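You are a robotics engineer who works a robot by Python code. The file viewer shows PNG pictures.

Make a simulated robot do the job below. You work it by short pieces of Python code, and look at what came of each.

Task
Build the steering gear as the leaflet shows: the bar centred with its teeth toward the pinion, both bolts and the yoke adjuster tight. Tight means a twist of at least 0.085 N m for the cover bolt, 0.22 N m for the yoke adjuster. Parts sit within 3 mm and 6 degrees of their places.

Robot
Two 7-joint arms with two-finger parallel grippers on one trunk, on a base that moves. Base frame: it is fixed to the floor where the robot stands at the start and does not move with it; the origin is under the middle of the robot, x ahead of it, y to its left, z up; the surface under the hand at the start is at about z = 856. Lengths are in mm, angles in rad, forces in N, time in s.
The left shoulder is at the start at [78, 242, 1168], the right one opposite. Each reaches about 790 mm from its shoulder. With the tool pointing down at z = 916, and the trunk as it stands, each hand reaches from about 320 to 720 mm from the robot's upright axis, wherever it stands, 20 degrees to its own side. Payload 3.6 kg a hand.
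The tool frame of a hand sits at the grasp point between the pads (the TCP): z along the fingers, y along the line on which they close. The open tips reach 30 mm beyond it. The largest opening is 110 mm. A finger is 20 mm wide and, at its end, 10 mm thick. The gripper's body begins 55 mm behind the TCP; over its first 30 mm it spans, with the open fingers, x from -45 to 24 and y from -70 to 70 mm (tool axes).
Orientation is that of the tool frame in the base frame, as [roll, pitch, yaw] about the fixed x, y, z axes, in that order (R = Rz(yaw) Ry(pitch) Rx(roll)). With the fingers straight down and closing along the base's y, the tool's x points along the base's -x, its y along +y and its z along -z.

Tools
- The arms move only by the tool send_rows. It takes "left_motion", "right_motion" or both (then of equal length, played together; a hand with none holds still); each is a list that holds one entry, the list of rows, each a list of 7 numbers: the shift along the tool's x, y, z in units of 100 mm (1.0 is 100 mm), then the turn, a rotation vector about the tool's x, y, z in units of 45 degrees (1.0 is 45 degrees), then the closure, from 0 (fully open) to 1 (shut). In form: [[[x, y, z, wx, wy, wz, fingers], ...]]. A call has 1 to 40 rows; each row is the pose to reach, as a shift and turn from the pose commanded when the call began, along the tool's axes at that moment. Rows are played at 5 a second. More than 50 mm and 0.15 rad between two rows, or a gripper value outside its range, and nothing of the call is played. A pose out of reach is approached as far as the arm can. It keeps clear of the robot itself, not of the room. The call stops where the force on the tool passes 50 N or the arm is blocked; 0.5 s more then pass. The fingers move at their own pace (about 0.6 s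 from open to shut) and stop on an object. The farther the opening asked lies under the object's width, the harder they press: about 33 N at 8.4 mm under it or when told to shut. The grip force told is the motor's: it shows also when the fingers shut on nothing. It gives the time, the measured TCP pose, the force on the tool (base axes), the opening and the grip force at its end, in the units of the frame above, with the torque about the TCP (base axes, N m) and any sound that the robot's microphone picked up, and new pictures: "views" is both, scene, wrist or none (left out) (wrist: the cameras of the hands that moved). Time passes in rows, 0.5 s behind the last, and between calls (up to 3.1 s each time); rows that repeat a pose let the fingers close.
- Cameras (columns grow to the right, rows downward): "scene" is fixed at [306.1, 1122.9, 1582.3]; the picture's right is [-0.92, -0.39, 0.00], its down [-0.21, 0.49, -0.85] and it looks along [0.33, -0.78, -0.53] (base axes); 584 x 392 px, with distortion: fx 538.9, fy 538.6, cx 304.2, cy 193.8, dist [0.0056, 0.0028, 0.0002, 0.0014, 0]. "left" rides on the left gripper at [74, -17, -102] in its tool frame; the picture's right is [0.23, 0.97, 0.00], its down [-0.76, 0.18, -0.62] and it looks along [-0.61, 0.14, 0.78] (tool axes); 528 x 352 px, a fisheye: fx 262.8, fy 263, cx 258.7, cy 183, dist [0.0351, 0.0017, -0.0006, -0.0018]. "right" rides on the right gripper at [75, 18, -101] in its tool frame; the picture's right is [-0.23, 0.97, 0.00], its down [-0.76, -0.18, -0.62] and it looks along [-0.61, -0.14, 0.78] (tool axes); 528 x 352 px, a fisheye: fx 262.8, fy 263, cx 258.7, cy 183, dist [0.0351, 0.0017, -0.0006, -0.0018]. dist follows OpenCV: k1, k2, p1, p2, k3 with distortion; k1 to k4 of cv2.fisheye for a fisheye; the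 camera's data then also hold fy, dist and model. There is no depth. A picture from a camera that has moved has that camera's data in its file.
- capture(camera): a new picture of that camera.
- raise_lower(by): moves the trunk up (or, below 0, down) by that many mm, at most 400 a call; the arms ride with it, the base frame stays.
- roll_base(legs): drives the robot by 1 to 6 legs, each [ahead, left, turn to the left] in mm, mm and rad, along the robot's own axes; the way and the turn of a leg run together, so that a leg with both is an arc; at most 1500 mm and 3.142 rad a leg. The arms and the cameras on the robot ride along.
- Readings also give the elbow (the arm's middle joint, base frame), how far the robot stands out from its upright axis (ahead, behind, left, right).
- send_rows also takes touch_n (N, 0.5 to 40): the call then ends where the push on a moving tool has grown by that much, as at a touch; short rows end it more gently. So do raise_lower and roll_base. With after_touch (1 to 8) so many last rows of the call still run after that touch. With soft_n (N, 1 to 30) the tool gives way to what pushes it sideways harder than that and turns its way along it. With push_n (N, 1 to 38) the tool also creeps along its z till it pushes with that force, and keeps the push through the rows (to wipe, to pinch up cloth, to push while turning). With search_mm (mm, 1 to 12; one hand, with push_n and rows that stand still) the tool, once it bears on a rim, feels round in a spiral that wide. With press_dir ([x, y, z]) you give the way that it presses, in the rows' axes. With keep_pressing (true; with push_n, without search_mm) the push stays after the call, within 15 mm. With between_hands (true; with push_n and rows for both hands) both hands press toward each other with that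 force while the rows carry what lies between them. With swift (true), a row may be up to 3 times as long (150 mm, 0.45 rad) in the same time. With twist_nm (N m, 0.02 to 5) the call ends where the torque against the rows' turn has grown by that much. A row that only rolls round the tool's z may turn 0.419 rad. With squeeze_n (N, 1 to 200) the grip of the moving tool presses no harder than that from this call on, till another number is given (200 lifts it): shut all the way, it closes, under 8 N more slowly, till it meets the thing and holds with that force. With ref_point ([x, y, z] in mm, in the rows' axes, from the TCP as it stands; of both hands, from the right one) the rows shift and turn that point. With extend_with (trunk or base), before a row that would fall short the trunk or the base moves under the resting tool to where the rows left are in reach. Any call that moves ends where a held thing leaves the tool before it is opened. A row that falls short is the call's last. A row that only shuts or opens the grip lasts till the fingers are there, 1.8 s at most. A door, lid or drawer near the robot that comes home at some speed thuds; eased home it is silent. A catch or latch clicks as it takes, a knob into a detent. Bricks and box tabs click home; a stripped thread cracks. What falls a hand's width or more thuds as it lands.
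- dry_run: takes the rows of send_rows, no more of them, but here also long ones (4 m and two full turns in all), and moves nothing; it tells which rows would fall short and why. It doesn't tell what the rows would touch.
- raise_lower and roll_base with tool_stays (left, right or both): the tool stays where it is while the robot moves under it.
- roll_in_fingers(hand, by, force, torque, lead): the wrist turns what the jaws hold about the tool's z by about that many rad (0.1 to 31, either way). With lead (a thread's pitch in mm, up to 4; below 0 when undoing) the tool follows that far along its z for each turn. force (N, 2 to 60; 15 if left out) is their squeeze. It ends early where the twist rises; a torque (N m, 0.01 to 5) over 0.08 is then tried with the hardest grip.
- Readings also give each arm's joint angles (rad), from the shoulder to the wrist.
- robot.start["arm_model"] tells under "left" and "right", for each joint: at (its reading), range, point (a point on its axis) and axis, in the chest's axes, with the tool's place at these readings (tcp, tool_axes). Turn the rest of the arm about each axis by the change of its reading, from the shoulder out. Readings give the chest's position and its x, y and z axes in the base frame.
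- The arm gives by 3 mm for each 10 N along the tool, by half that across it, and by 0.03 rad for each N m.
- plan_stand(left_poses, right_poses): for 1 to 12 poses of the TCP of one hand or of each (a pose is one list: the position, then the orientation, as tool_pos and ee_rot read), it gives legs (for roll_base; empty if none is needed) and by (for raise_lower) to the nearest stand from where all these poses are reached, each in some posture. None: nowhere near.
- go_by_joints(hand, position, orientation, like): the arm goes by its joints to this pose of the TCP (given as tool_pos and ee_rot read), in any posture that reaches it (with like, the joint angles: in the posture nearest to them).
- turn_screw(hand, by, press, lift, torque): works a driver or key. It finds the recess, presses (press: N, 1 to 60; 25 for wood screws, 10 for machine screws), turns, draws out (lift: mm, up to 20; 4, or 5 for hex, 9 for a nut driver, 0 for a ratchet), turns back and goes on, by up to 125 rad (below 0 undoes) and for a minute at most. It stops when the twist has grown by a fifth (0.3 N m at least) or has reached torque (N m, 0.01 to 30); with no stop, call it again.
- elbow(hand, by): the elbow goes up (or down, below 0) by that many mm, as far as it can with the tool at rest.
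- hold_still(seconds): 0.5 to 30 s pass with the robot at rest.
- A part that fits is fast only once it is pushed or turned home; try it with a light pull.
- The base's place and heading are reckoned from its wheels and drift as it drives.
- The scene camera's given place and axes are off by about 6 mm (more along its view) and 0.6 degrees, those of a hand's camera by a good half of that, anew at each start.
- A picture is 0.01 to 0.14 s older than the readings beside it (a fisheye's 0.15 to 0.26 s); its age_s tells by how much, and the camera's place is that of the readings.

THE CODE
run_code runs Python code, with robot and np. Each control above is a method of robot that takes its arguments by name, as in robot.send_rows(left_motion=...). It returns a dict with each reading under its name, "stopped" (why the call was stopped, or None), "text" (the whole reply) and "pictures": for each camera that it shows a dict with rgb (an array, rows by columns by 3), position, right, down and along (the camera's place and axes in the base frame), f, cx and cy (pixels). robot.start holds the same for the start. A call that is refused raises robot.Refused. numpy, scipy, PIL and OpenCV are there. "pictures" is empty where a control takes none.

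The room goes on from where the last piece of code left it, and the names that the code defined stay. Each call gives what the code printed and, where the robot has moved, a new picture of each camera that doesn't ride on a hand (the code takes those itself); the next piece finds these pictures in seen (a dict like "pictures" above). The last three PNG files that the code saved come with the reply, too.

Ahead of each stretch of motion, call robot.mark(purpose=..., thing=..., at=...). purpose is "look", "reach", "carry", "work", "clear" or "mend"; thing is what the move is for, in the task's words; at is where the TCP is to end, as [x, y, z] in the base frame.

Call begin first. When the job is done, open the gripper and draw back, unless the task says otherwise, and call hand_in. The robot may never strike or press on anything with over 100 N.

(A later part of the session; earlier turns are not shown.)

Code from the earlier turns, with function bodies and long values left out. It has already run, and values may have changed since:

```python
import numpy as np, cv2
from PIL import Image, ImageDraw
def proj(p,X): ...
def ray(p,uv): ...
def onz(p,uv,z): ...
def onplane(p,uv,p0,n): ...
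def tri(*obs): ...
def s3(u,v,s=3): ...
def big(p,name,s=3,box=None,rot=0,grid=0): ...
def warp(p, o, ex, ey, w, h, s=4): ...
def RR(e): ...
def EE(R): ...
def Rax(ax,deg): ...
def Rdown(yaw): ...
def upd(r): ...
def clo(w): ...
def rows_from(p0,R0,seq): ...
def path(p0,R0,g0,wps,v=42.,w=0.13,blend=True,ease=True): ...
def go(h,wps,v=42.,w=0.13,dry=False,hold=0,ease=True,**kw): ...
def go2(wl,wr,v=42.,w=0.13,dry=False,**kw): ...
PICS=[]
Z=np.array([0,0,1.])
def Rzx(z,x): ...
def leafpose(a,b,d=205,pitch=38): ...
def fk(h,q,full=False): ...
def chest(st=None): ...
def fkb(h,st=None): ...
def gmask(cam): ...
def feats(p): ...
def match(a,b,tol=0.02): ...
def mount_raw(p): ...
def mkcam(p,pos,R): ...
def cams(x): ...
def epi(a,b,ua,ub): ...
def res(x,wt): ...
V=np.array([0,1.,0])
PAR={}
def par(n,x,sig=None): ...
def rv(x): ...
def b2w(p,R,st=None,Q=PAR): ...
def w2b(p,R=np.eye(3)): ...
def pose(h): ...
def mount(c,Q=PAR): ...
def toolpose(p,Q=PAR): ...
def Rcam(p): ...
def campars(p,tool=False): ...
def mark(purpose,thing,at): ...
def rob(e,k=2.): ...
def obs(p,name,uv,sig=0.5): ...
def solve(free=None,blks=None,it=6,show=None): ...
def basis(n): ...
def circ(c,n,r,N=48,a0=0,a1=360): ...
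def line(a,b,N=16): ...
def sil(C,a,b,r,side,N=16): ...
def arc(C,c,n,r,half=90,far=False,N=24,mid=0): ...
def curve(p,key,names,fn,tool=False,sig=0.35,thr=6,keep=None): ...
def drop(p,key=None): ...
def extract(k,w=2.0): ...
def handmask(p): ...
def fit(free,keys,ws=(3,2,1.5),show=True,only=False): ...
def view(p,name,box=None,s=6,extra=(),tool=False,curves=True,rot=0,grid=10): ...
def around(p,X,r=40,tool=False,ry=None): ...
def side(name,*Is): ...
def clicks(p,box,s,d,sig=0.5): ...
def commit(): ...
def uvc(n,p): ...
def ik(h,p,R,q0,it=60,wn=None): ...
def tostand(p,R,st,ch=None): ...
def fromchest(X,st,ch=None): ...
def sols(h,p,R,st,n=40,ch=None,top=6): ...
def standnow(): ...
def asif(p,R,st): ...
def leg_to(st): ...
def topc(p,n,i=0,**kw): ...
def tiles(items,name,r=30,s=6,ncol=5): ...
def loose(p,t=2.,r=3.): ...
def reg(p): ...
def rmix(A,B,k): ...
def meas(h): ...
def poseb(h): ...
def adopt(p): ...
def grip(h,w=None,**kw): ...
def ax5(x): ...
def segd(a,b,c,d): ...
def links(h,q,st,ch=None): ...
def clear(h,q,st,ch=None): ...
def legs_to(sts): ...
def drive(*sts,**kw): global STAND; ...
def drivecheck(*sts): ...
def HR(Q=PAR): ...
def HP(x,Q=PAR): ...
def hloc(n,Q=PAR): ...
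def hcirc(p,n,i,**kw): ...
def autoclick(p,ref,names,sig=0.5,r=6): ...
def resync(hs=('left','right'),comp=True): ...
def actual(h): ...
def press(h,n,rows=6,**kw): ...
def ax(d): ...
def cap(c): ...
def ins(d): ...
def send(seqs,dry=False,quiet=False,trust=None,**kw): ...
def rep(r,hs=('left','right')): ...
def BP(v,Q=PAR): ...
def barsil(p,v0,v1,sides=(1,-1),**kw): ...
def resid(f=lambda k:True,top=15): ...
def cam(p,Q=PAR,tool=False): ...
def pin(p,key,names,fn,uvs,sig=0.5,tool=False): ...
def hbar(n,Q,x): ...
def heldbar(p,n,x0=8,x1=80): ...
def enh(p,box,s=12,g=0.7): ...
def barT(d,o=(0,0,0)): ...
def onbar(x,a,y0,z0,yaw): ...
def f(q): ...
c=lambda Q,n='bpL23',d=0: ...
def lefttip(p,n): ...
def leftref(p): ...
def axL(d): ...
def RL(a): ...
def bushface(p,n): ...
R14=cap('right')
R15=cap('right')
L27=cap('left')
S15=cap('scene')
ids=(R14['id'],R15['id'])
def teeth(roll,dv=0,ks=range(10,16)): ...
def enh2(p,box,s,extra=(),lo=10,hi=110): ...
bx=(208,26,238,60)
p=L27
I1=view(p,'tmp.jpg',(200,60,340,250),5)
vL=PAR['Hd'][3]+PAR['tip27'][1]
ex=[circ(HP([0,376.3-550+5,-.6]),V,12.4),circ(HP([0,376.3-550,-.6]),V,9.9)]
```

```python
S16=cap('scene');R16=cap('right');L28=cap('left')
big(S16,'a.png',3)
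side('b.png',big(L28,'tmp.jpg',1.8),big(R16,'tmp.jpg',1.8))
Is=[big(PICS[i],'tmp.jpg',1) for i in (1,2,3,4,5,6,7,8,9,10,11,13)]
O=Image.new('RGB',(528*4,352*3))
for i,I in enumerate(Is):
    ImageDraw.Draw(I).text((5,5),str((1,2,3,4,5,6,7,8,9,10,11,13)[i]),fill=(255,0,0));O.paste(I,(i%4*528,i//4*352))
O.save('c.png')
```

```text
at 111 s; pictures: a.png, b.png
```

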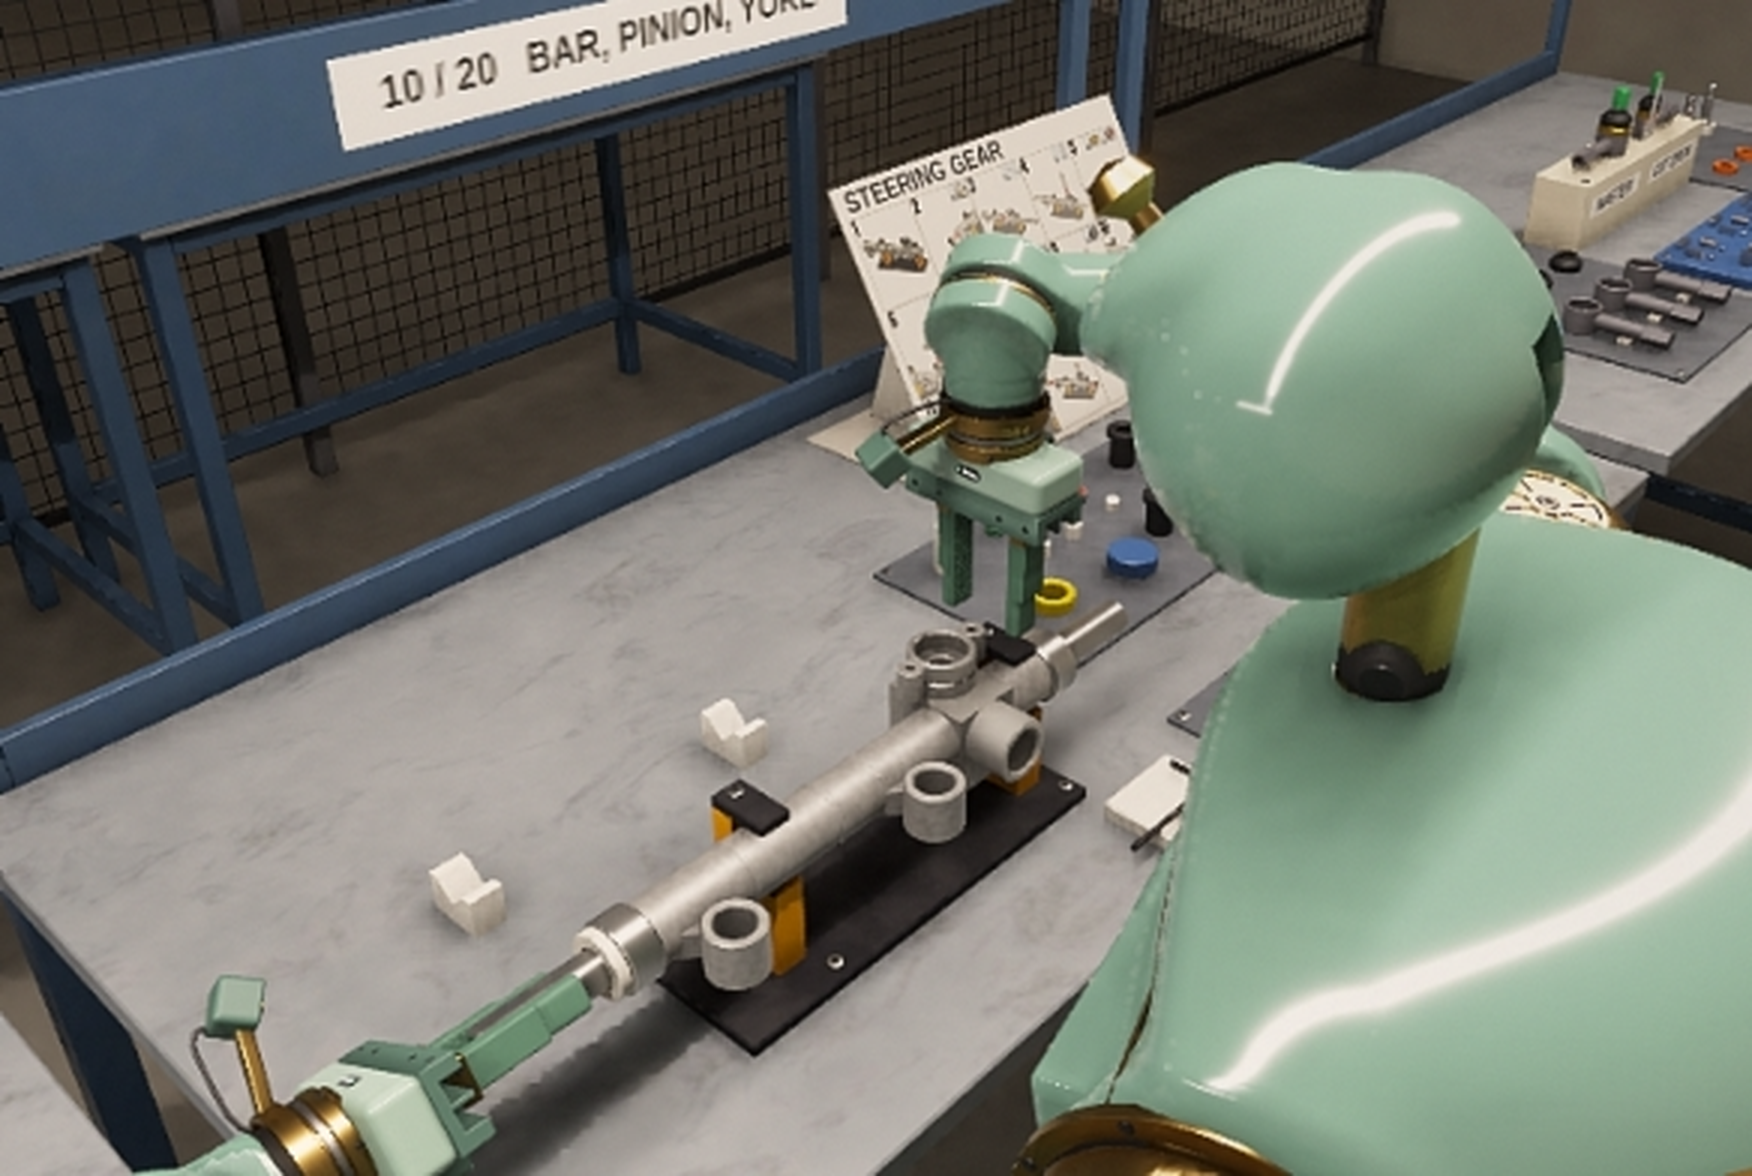

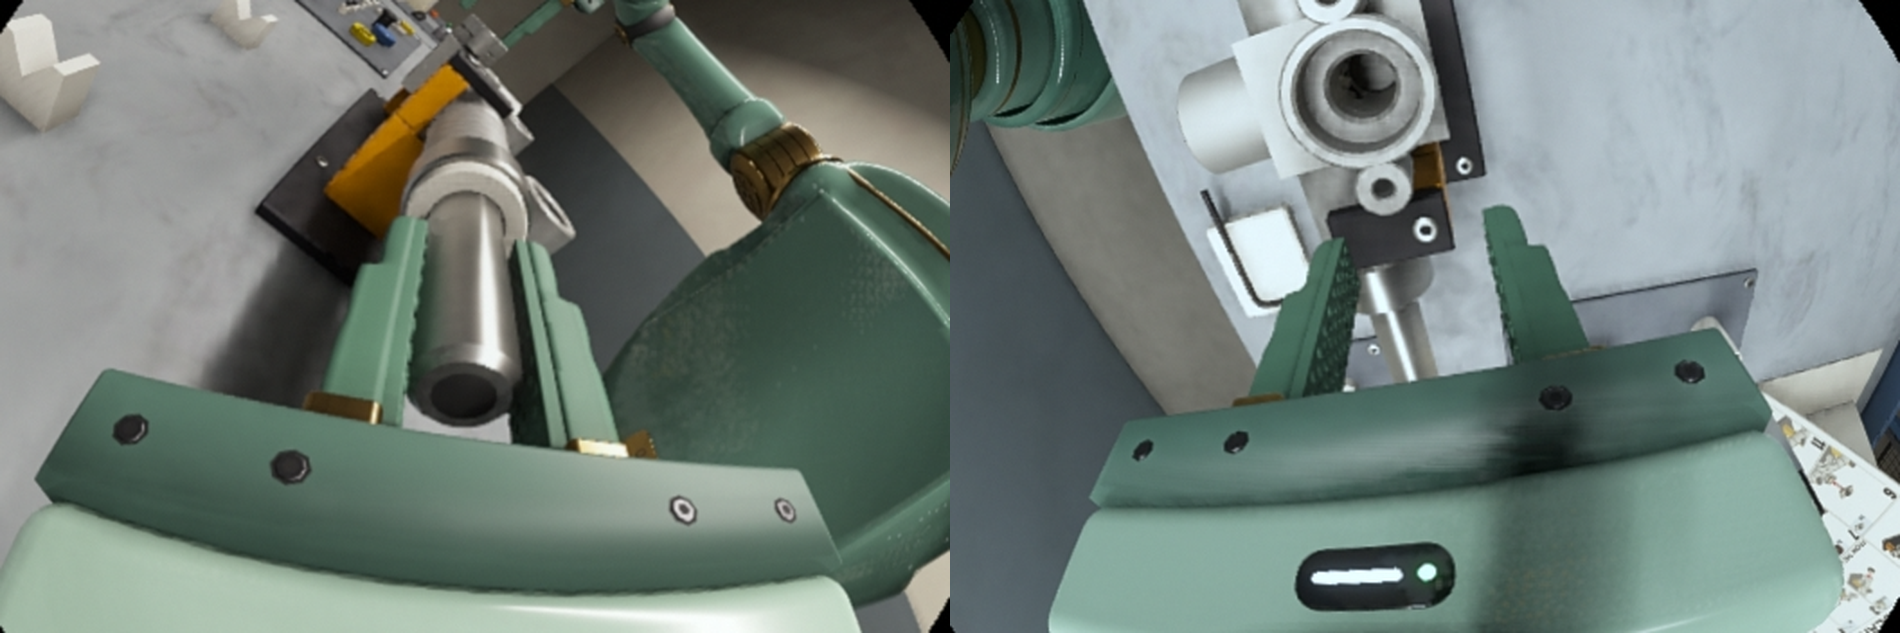

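View /workdir/runs/start0/c.png

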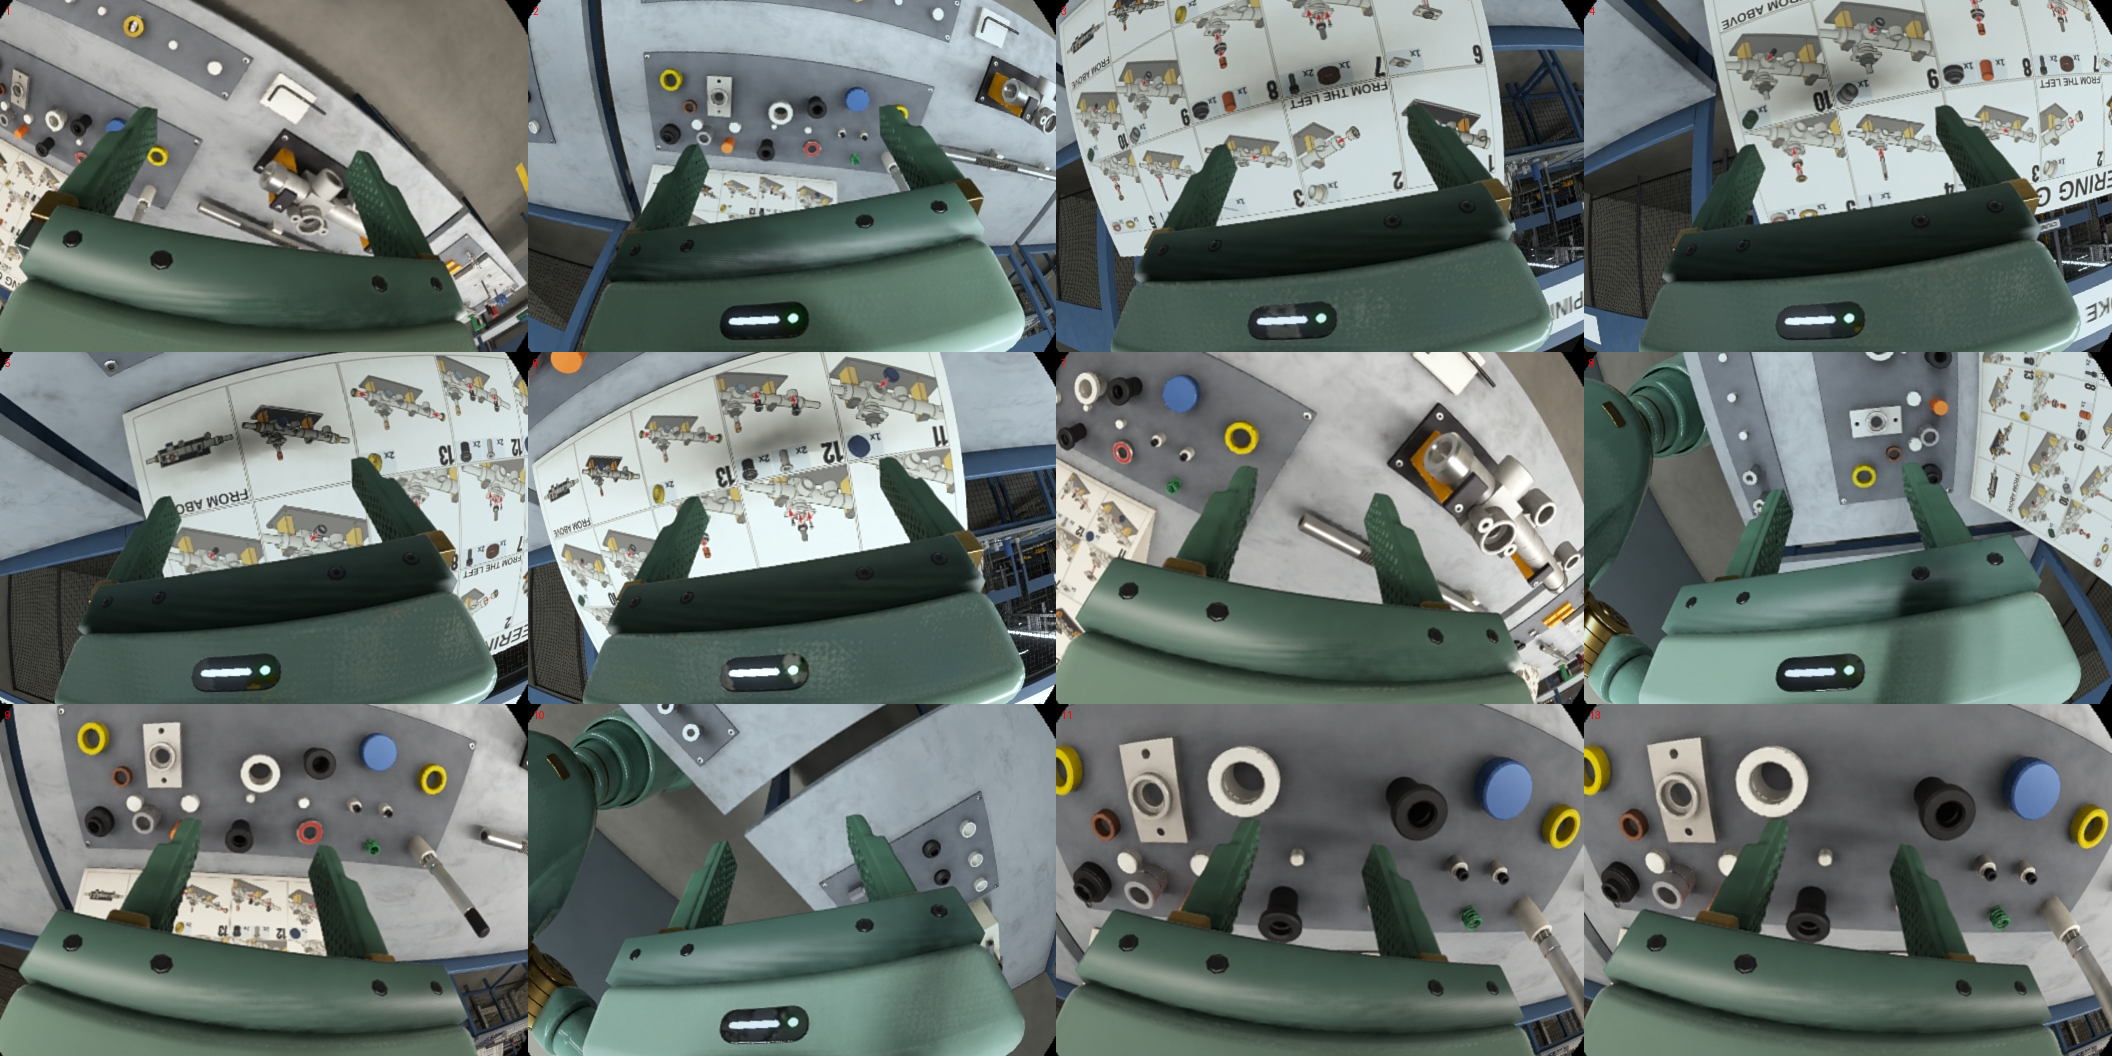

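```python
big(PICS[3],'a.png',4,(0,0,460,260),rot=180)
big(PICS[4],'b.png',4,(100,0,528,240),rot=180)
side('c.png',big(PICS[6],'tmp.jpg',4,(0,0,440,220),rot=180))
```

```text
at 111 s; pictures: a.png, b.png, c.png
```

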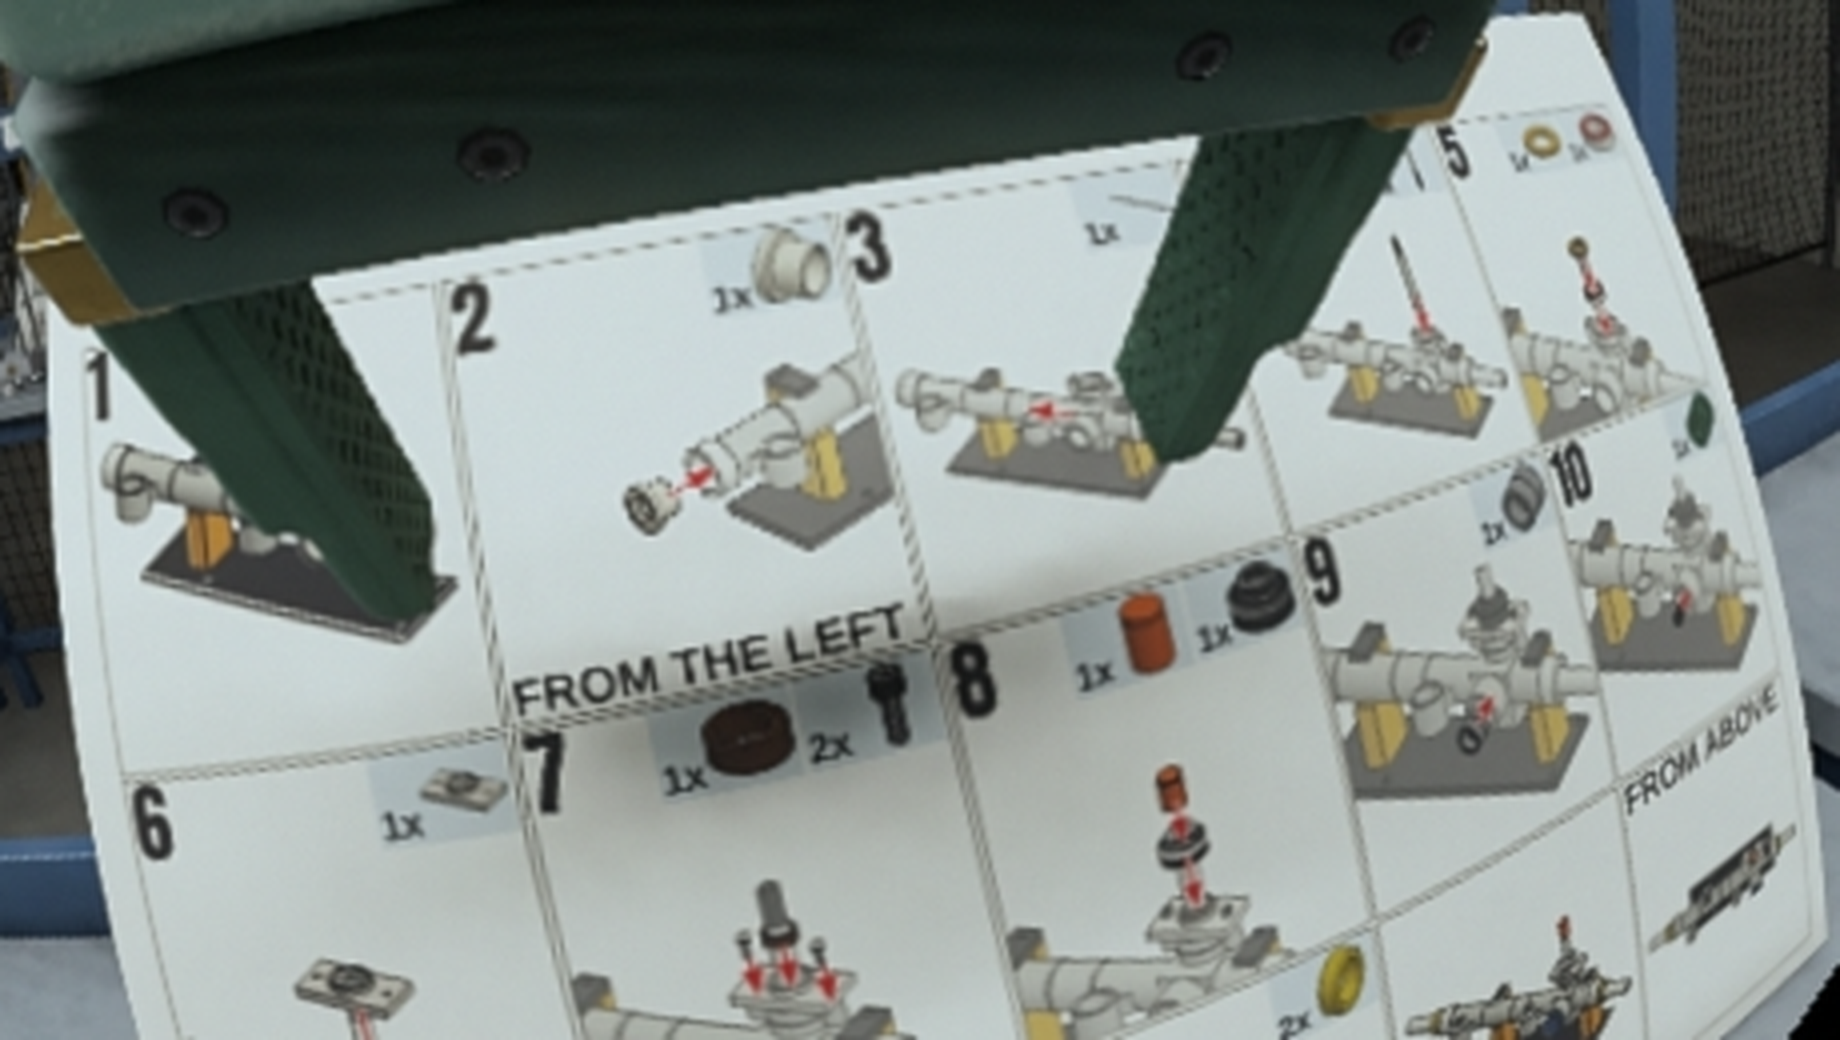

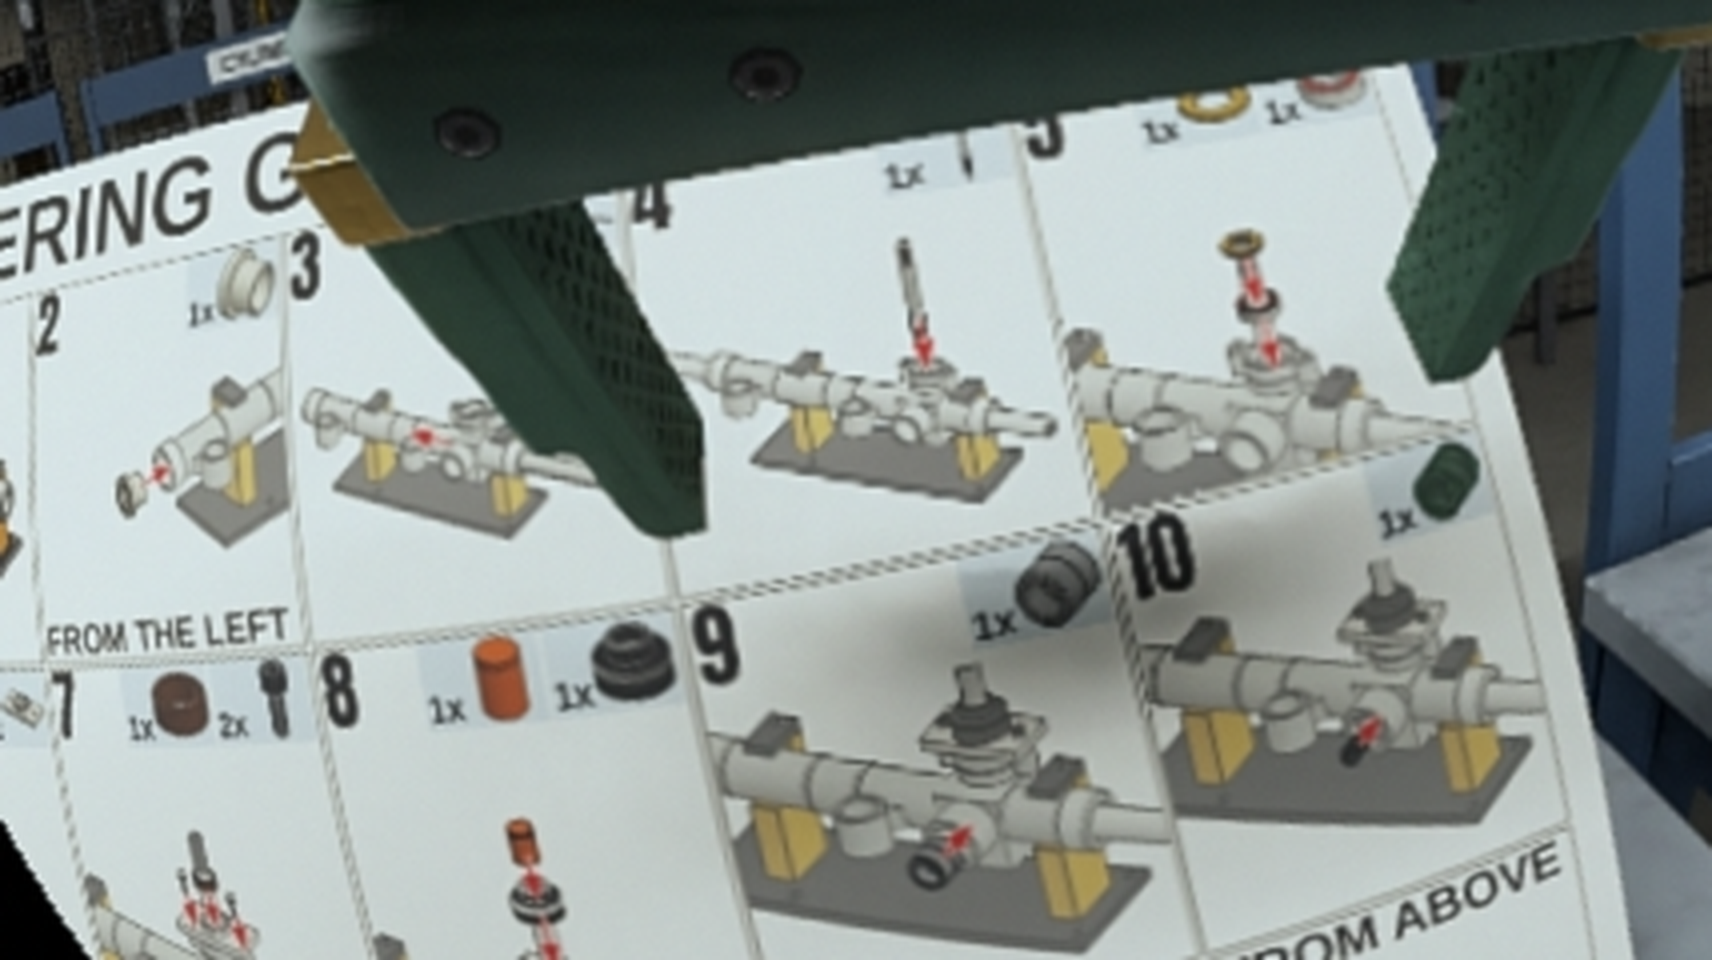

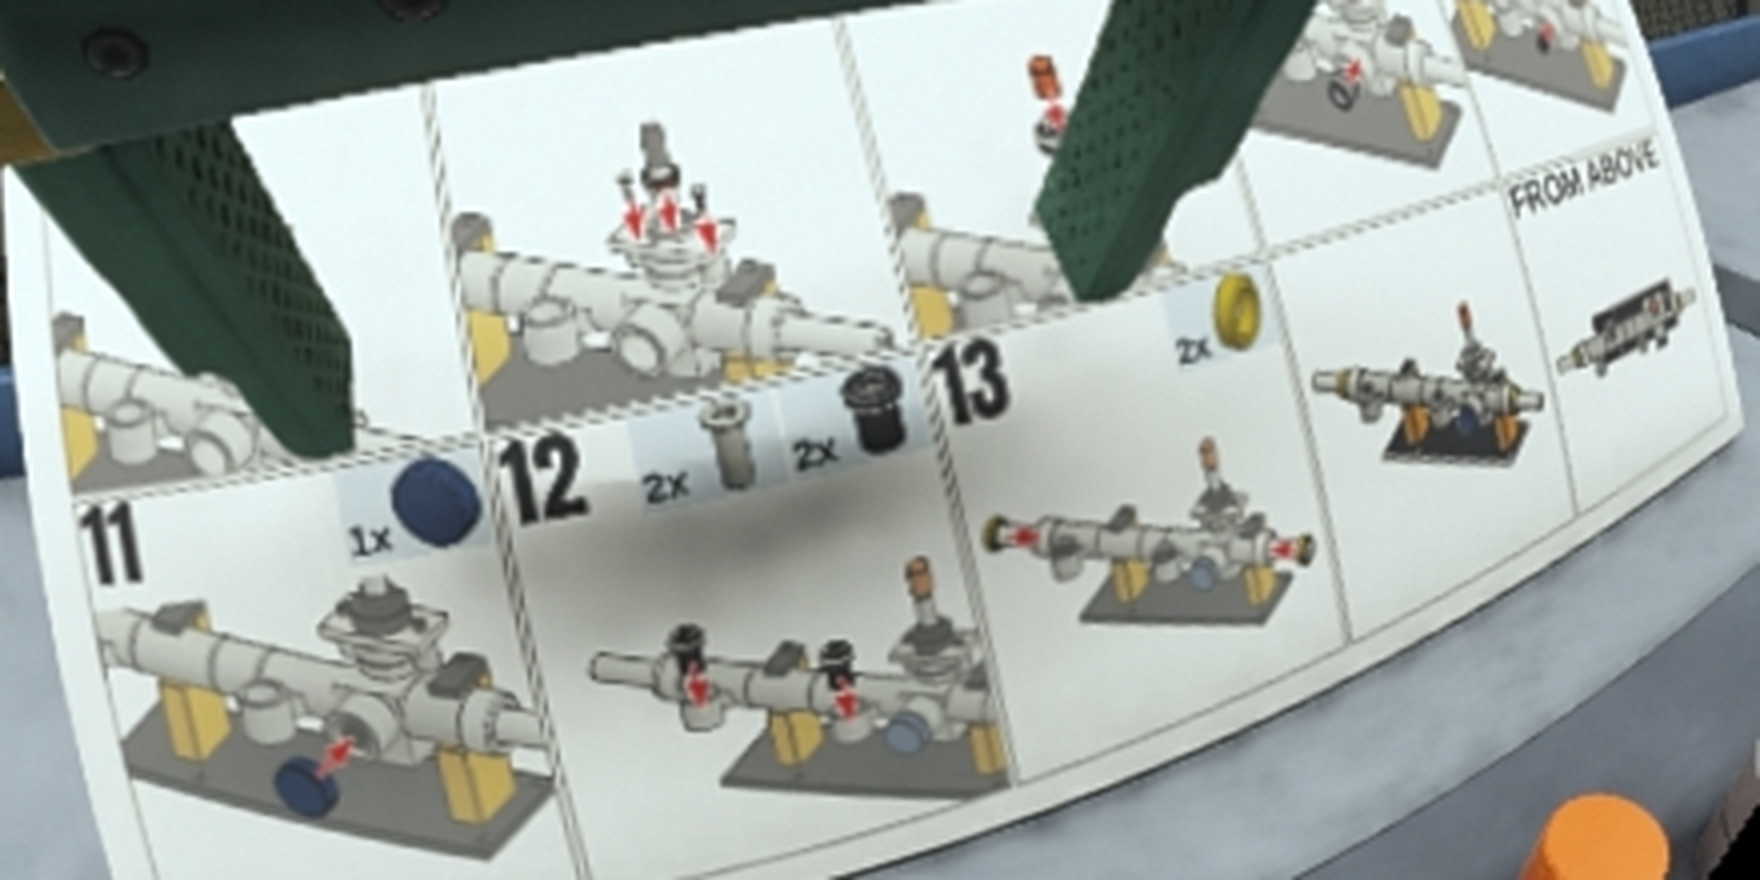

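```python
side('a.png',view(PICS[9],'tmp.jpg',(390,110,510,250),7,curves=False),view(PICS[13],'tmp.jpg',(420,170,528,330),6,curves=False))
view(PICS[13],'b.png',(0,20,528,260),3.6,curves=False)
for i in (0,12,14,16,22,35,38,40,42,43,46): print(i,PICS[i]['cam'],end=' ')
side('c.png',*[view(PICS[i],'tmp.jpg',(290,100,350,210),8,curves=False) for i in (0,22,35,40)])
```

```text
0 scene 12 scene 14 scene 16 scene 22 scene 35 scene 38 scene 40 scene 42 scene 43 scene 46 scene
at 111 s; pictures: a.png, b.png, c.png
```

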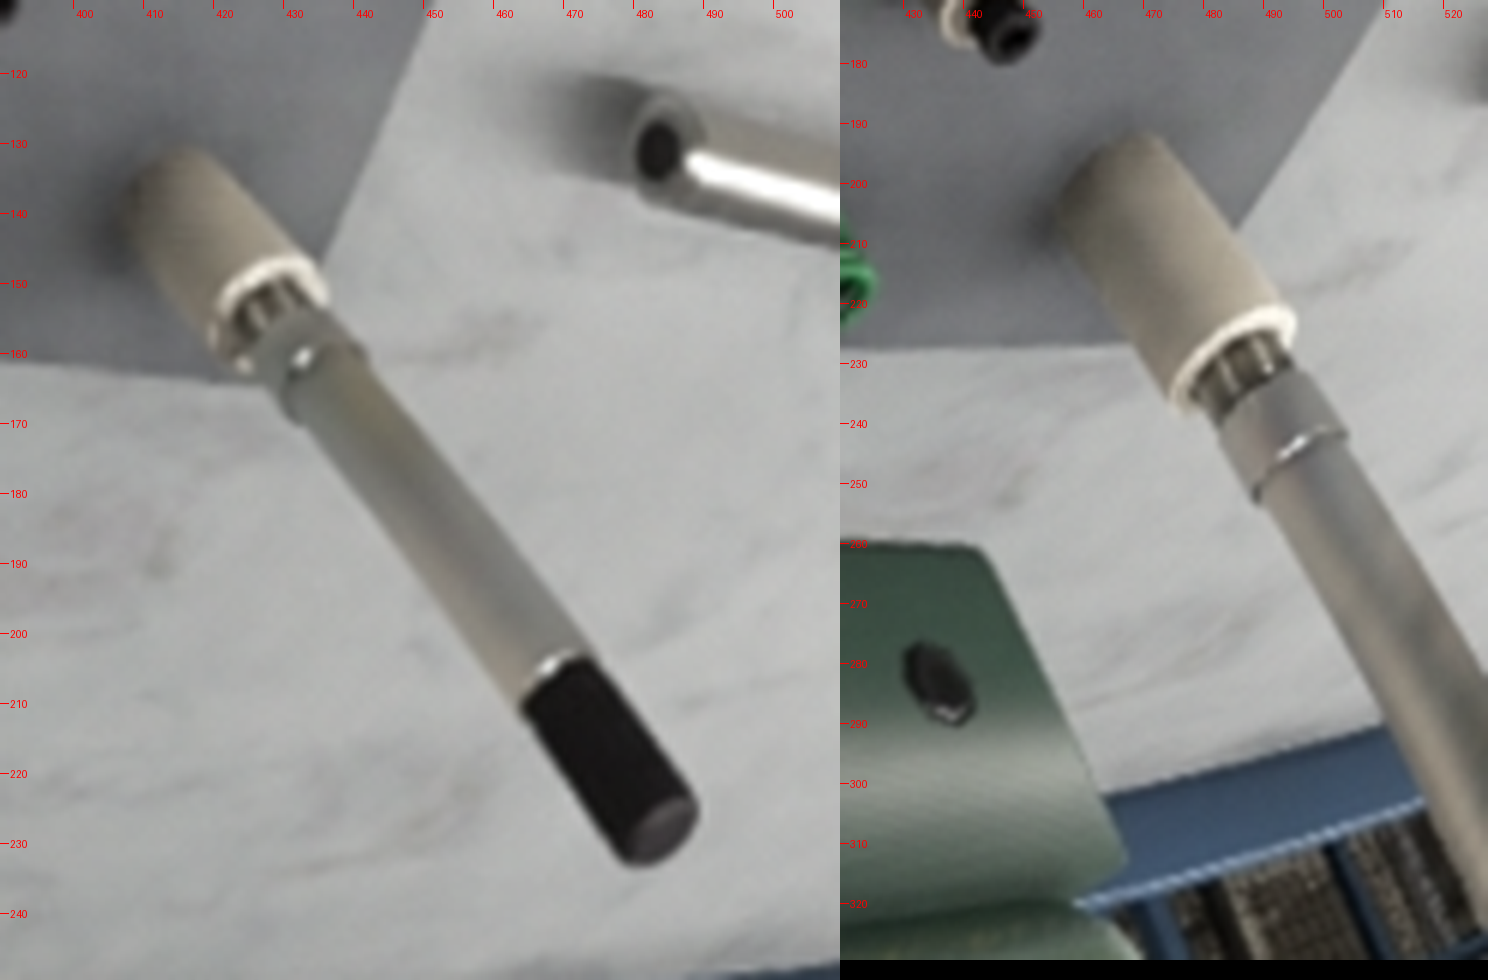

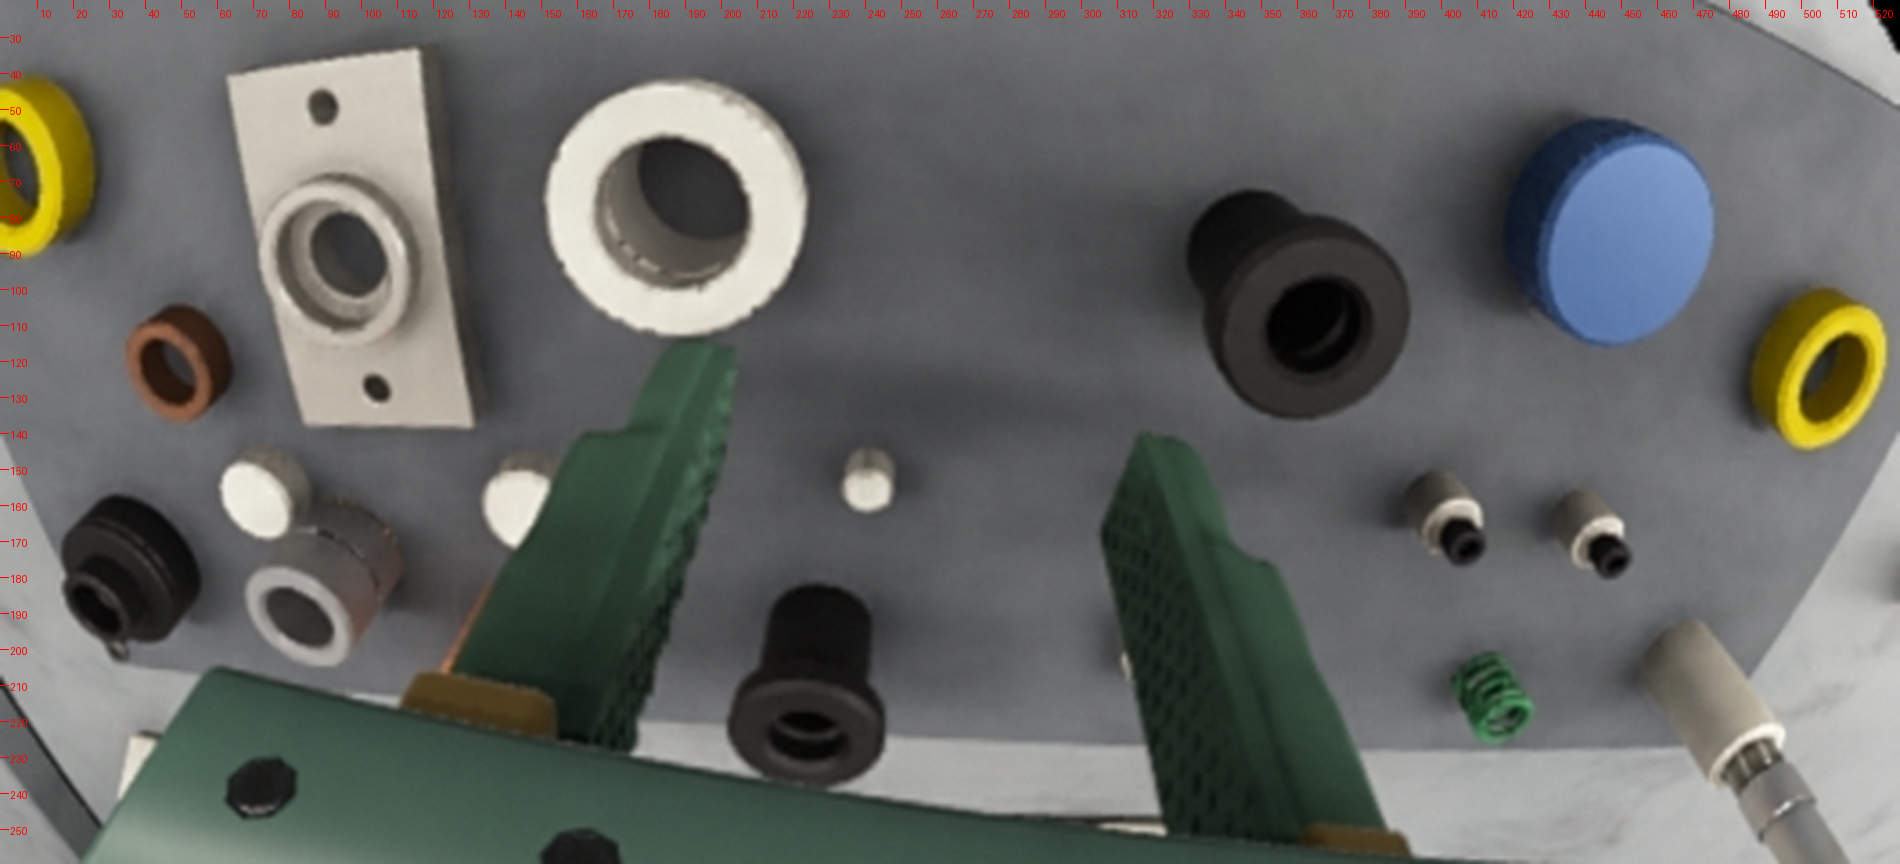

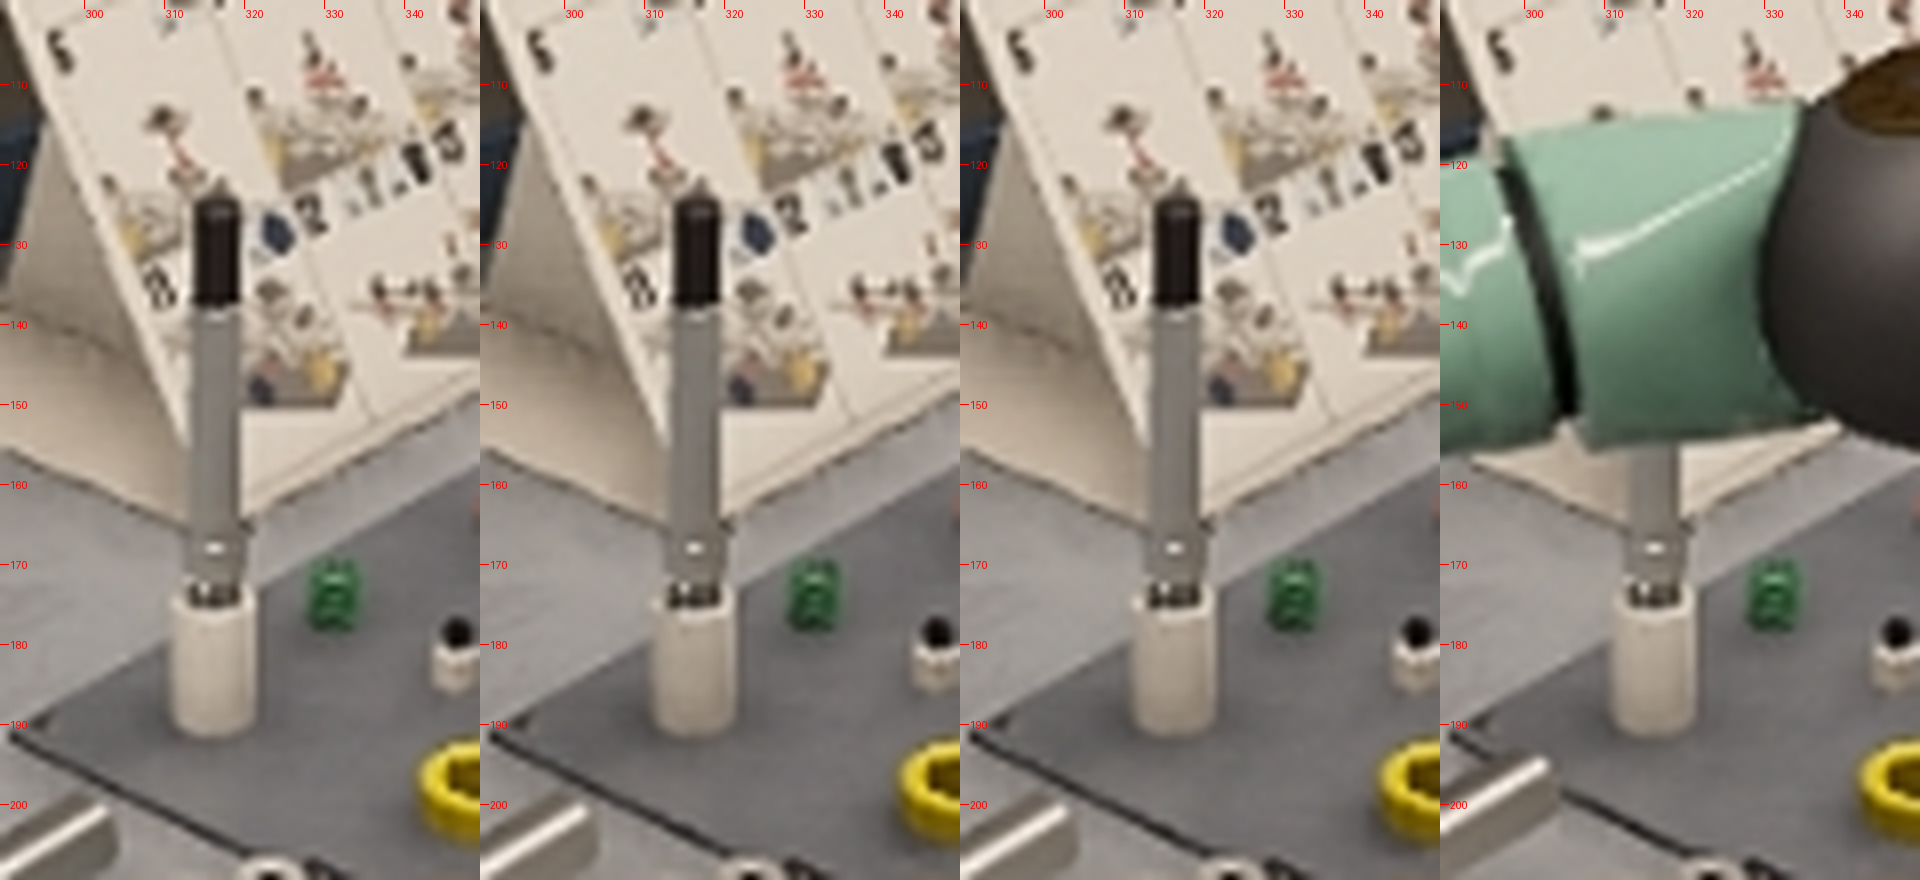

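```python
X,e=tri((cam(PICS[9]),(483.6,227.8)),(cam(PICS[0]),(316.6,125.3)));print('top',X,e)
par('pinP',[X[0],X[1],X[2],0,0],[10,10,10,30,30])   # top centre, tilt (mrad) u,v per z
par('pinD',[27,105,119,125,7.2,7.8,9.8,12.8],[10,10,10,10,2,2,2,2])  # depths below top: spline end, collar top, collar bottom, holder top; radii spline, shaft, collar, holder
def PP(Q,d,n='pinP'):
    p=Q[n];a=np.array([p[3]*1e-3,p[4]*1e-3,1.]);return p[:3]-a*d
def pinmodel(Q,C,n='pinP'):
    D=Q['pinD'];o=[]
    for (a,b,r) in((0,D[0],D[4]),(D[0],D[1],D[5]),(D[1],D[2],D[6])):
        for s in(1,-1): o.append(sil(C,PP(Q,a,n),PP(Q,b,n),r,s))
        o.append(arc(C,PP(Q,a,n),Z,r));o.append(arc(C,PP(Q,b,n),Z,r))
    o.append(circ(PP(Q,0,n),Z,D[4]))
    return o
ex=lambda p:pinmodel(PAR,cam(p))+[circ(PP(PAR,PAR['pinD'][3]),Z,PAR['pinD'][7])]
side('a.png',view(PICS[9],'tmp.jpg',(390,110,510,250),7,curves=False,extra=ex(PICS[9])),view(PICS[13],'tmp.jpg',(420,170,528,330),6,curves=False,extra=ex(PICS[13])),view(PICS[0],'tmp.jpg',(300,110,335,200),10,curves=False,extra=ex(PICS[0])))
```

```text
top [ 679.8   282.69 1036.03] [0.3, 0.1]
at 111 s; pictures: a.png
```

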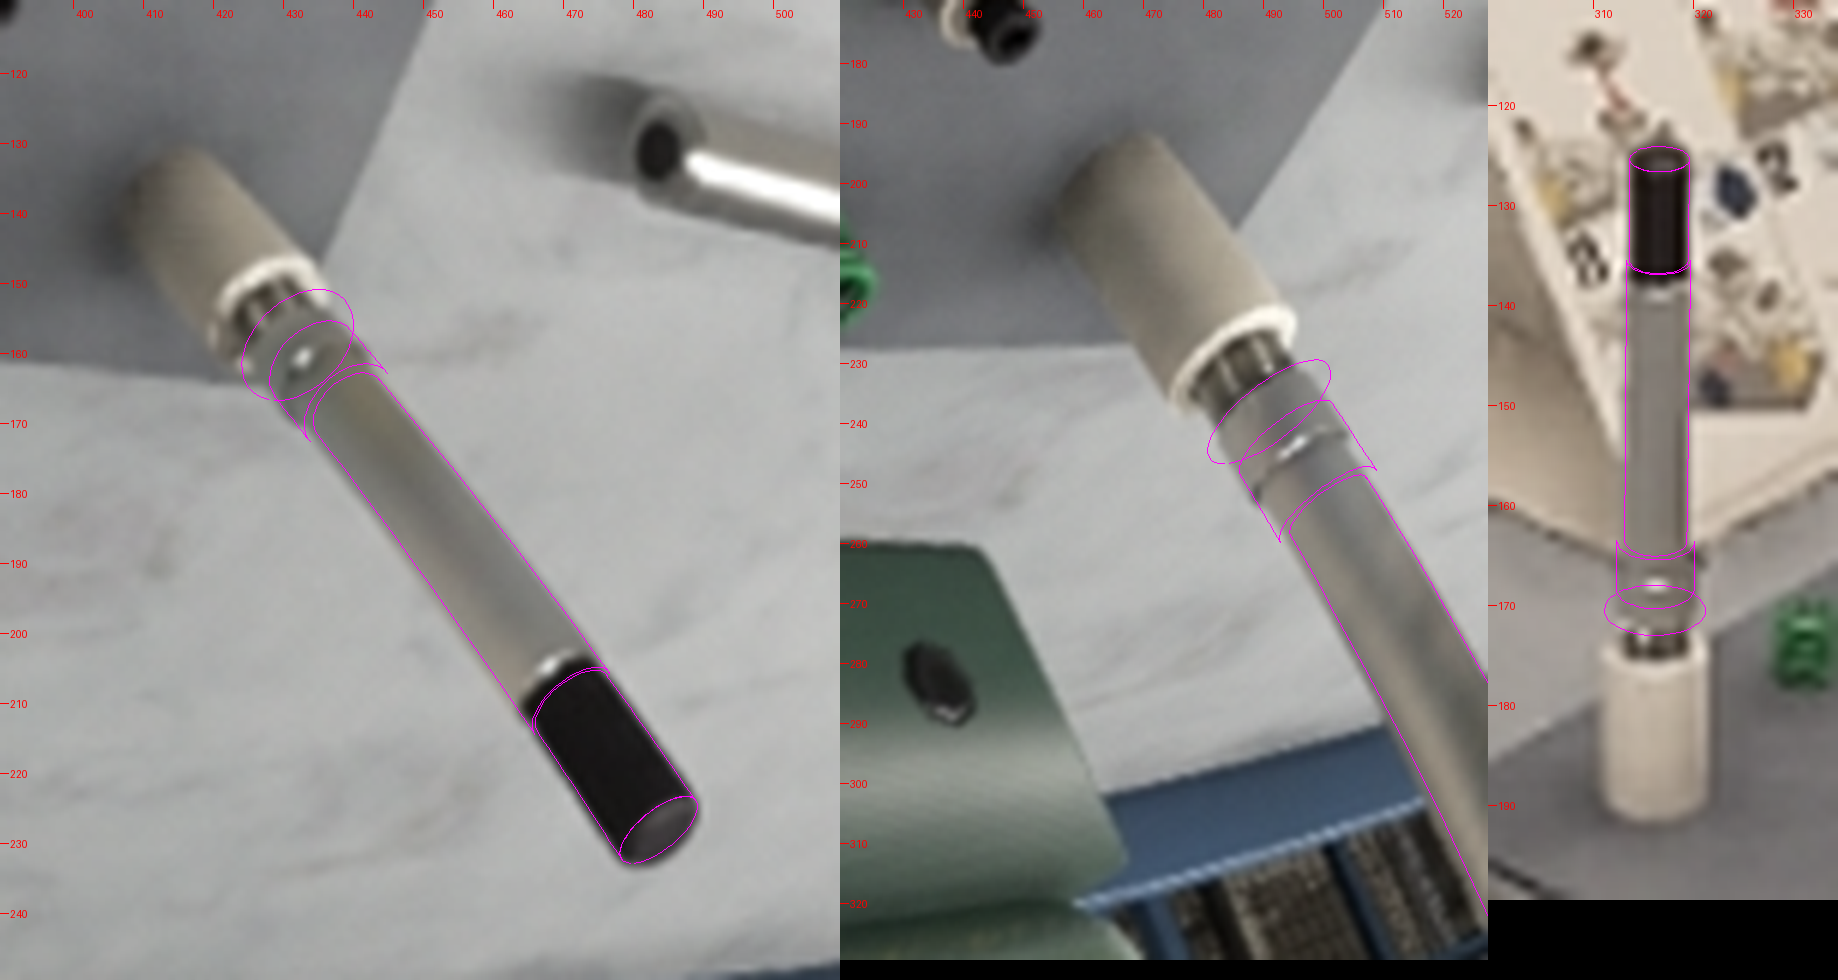

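```python
PAR['pinD'][:]=[30,113,129,136,7.4,8,10,13]
def pincurves(p,n='pinP',parts=('sp','sh','co','top','spl','cob','hold')):
    for s in(1,-1):
        if 'sp' in parts: curve(p,n+'sp%d'%s,[n,'pinD'],lambda Q,C,s=s:sil(C,PP(Q,2,n),PP(Q,Q['pinD'][0]-2,n),Q['pinD'][4],s,10))
        if 'sh' in parts: curve(p,n+'sh%d'%s,[n,'pinD'],lambda Q,C,s=s:sil(C,PP(Q,Q['pinD'][0]+3,n),PP(Q,Q['pinD'][1]-8,n),Q['pinD'][5],s,24))
        if 'co' in parts: curve(p,n+'co%d'%s,[n,'pinD'],lambda Q,C,s=s:sil(C,PP(Q,Q['pinD'][1]+2,n),PP(Q,Q['pinD'][2]-4,n),Q['pinD'][6],s,6))
    if 'top' in parts: curve(p,n+'top',[n,'pinD'],lambda Q,C:arc(C,PP(Q,0,n),Z,Q['pinD'][4],70,far=True,N=12))
    if 'spl' in parts: curve(p,n+'spl',[n,'pinD'],lambda Q,C:arc(C,PP(Q,Q['pinD'][0],n),Z,Q['pinD'][4],60,N=12))
    if 'cob' in parts: curve(p,n+'cob',[n,'pinD'],lambda Q,C:arc(C,PP(Q,Q['pinD'][2],n),Z,Q['pinD'][6],60,N=12))
    if 'hold' in parts: curve(p,n+'hold',[n,'pinD'],lambda Q,C:arc(C,PP(Q,Q['pinD'][3],n),Z,Q['pinD'][7],70,N=12))
pincurves(PICS[9]);pincurves(PICS[13],parts=('sh','co','cob','hold'));pincurves(PICS[0],parts=('sp','sh','top','spl','cob'))
fit(['pinP','pinD'],lambda k:k[1].startswith('pinP'),ws=(2,1.5,1.5))
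side('a.png',view(PICS[9],'tmp.jpg',(390,110,510,250),7,curves=False,extra=ex(PICS[9])),view(PICS[13],'tmp.jpg',(420,170,528,330),6,curves=False,extra=ex(PICS[13])),view(PICS[0],'tmp.jpg',(300,110,335,200),10,curves=False,extra=ex(PICS[0])))
```

```text
cost 59 n 273 last step 0.29
  pinP [ 679.9   282.5  1036.81   -4.34   -1.64] +- [0.22 0.33 0.32 3.64 5.81]
  pinD [ 30.66 105.08 130.95 136.14   7.49   8.36   9.73  10.74] +- [0.44 9.98 0.62 0.74 0.14 0.07 0.13 0.93]
cost 58 n 277 last step 0.02
  pinP [ 679.89  282.52 1036.83   -4.42   -0.72] +- [0.22 0.33 0.32 3.57 5.68]
  pinD [ 30.68 104.8  131.2  136.71   7.49   8.36   9.68   9.87] +- [0.44 9.98 0.59 0.69 0.14 0.07 0.14 0.77]
at 111 s; pictures: a.png
```

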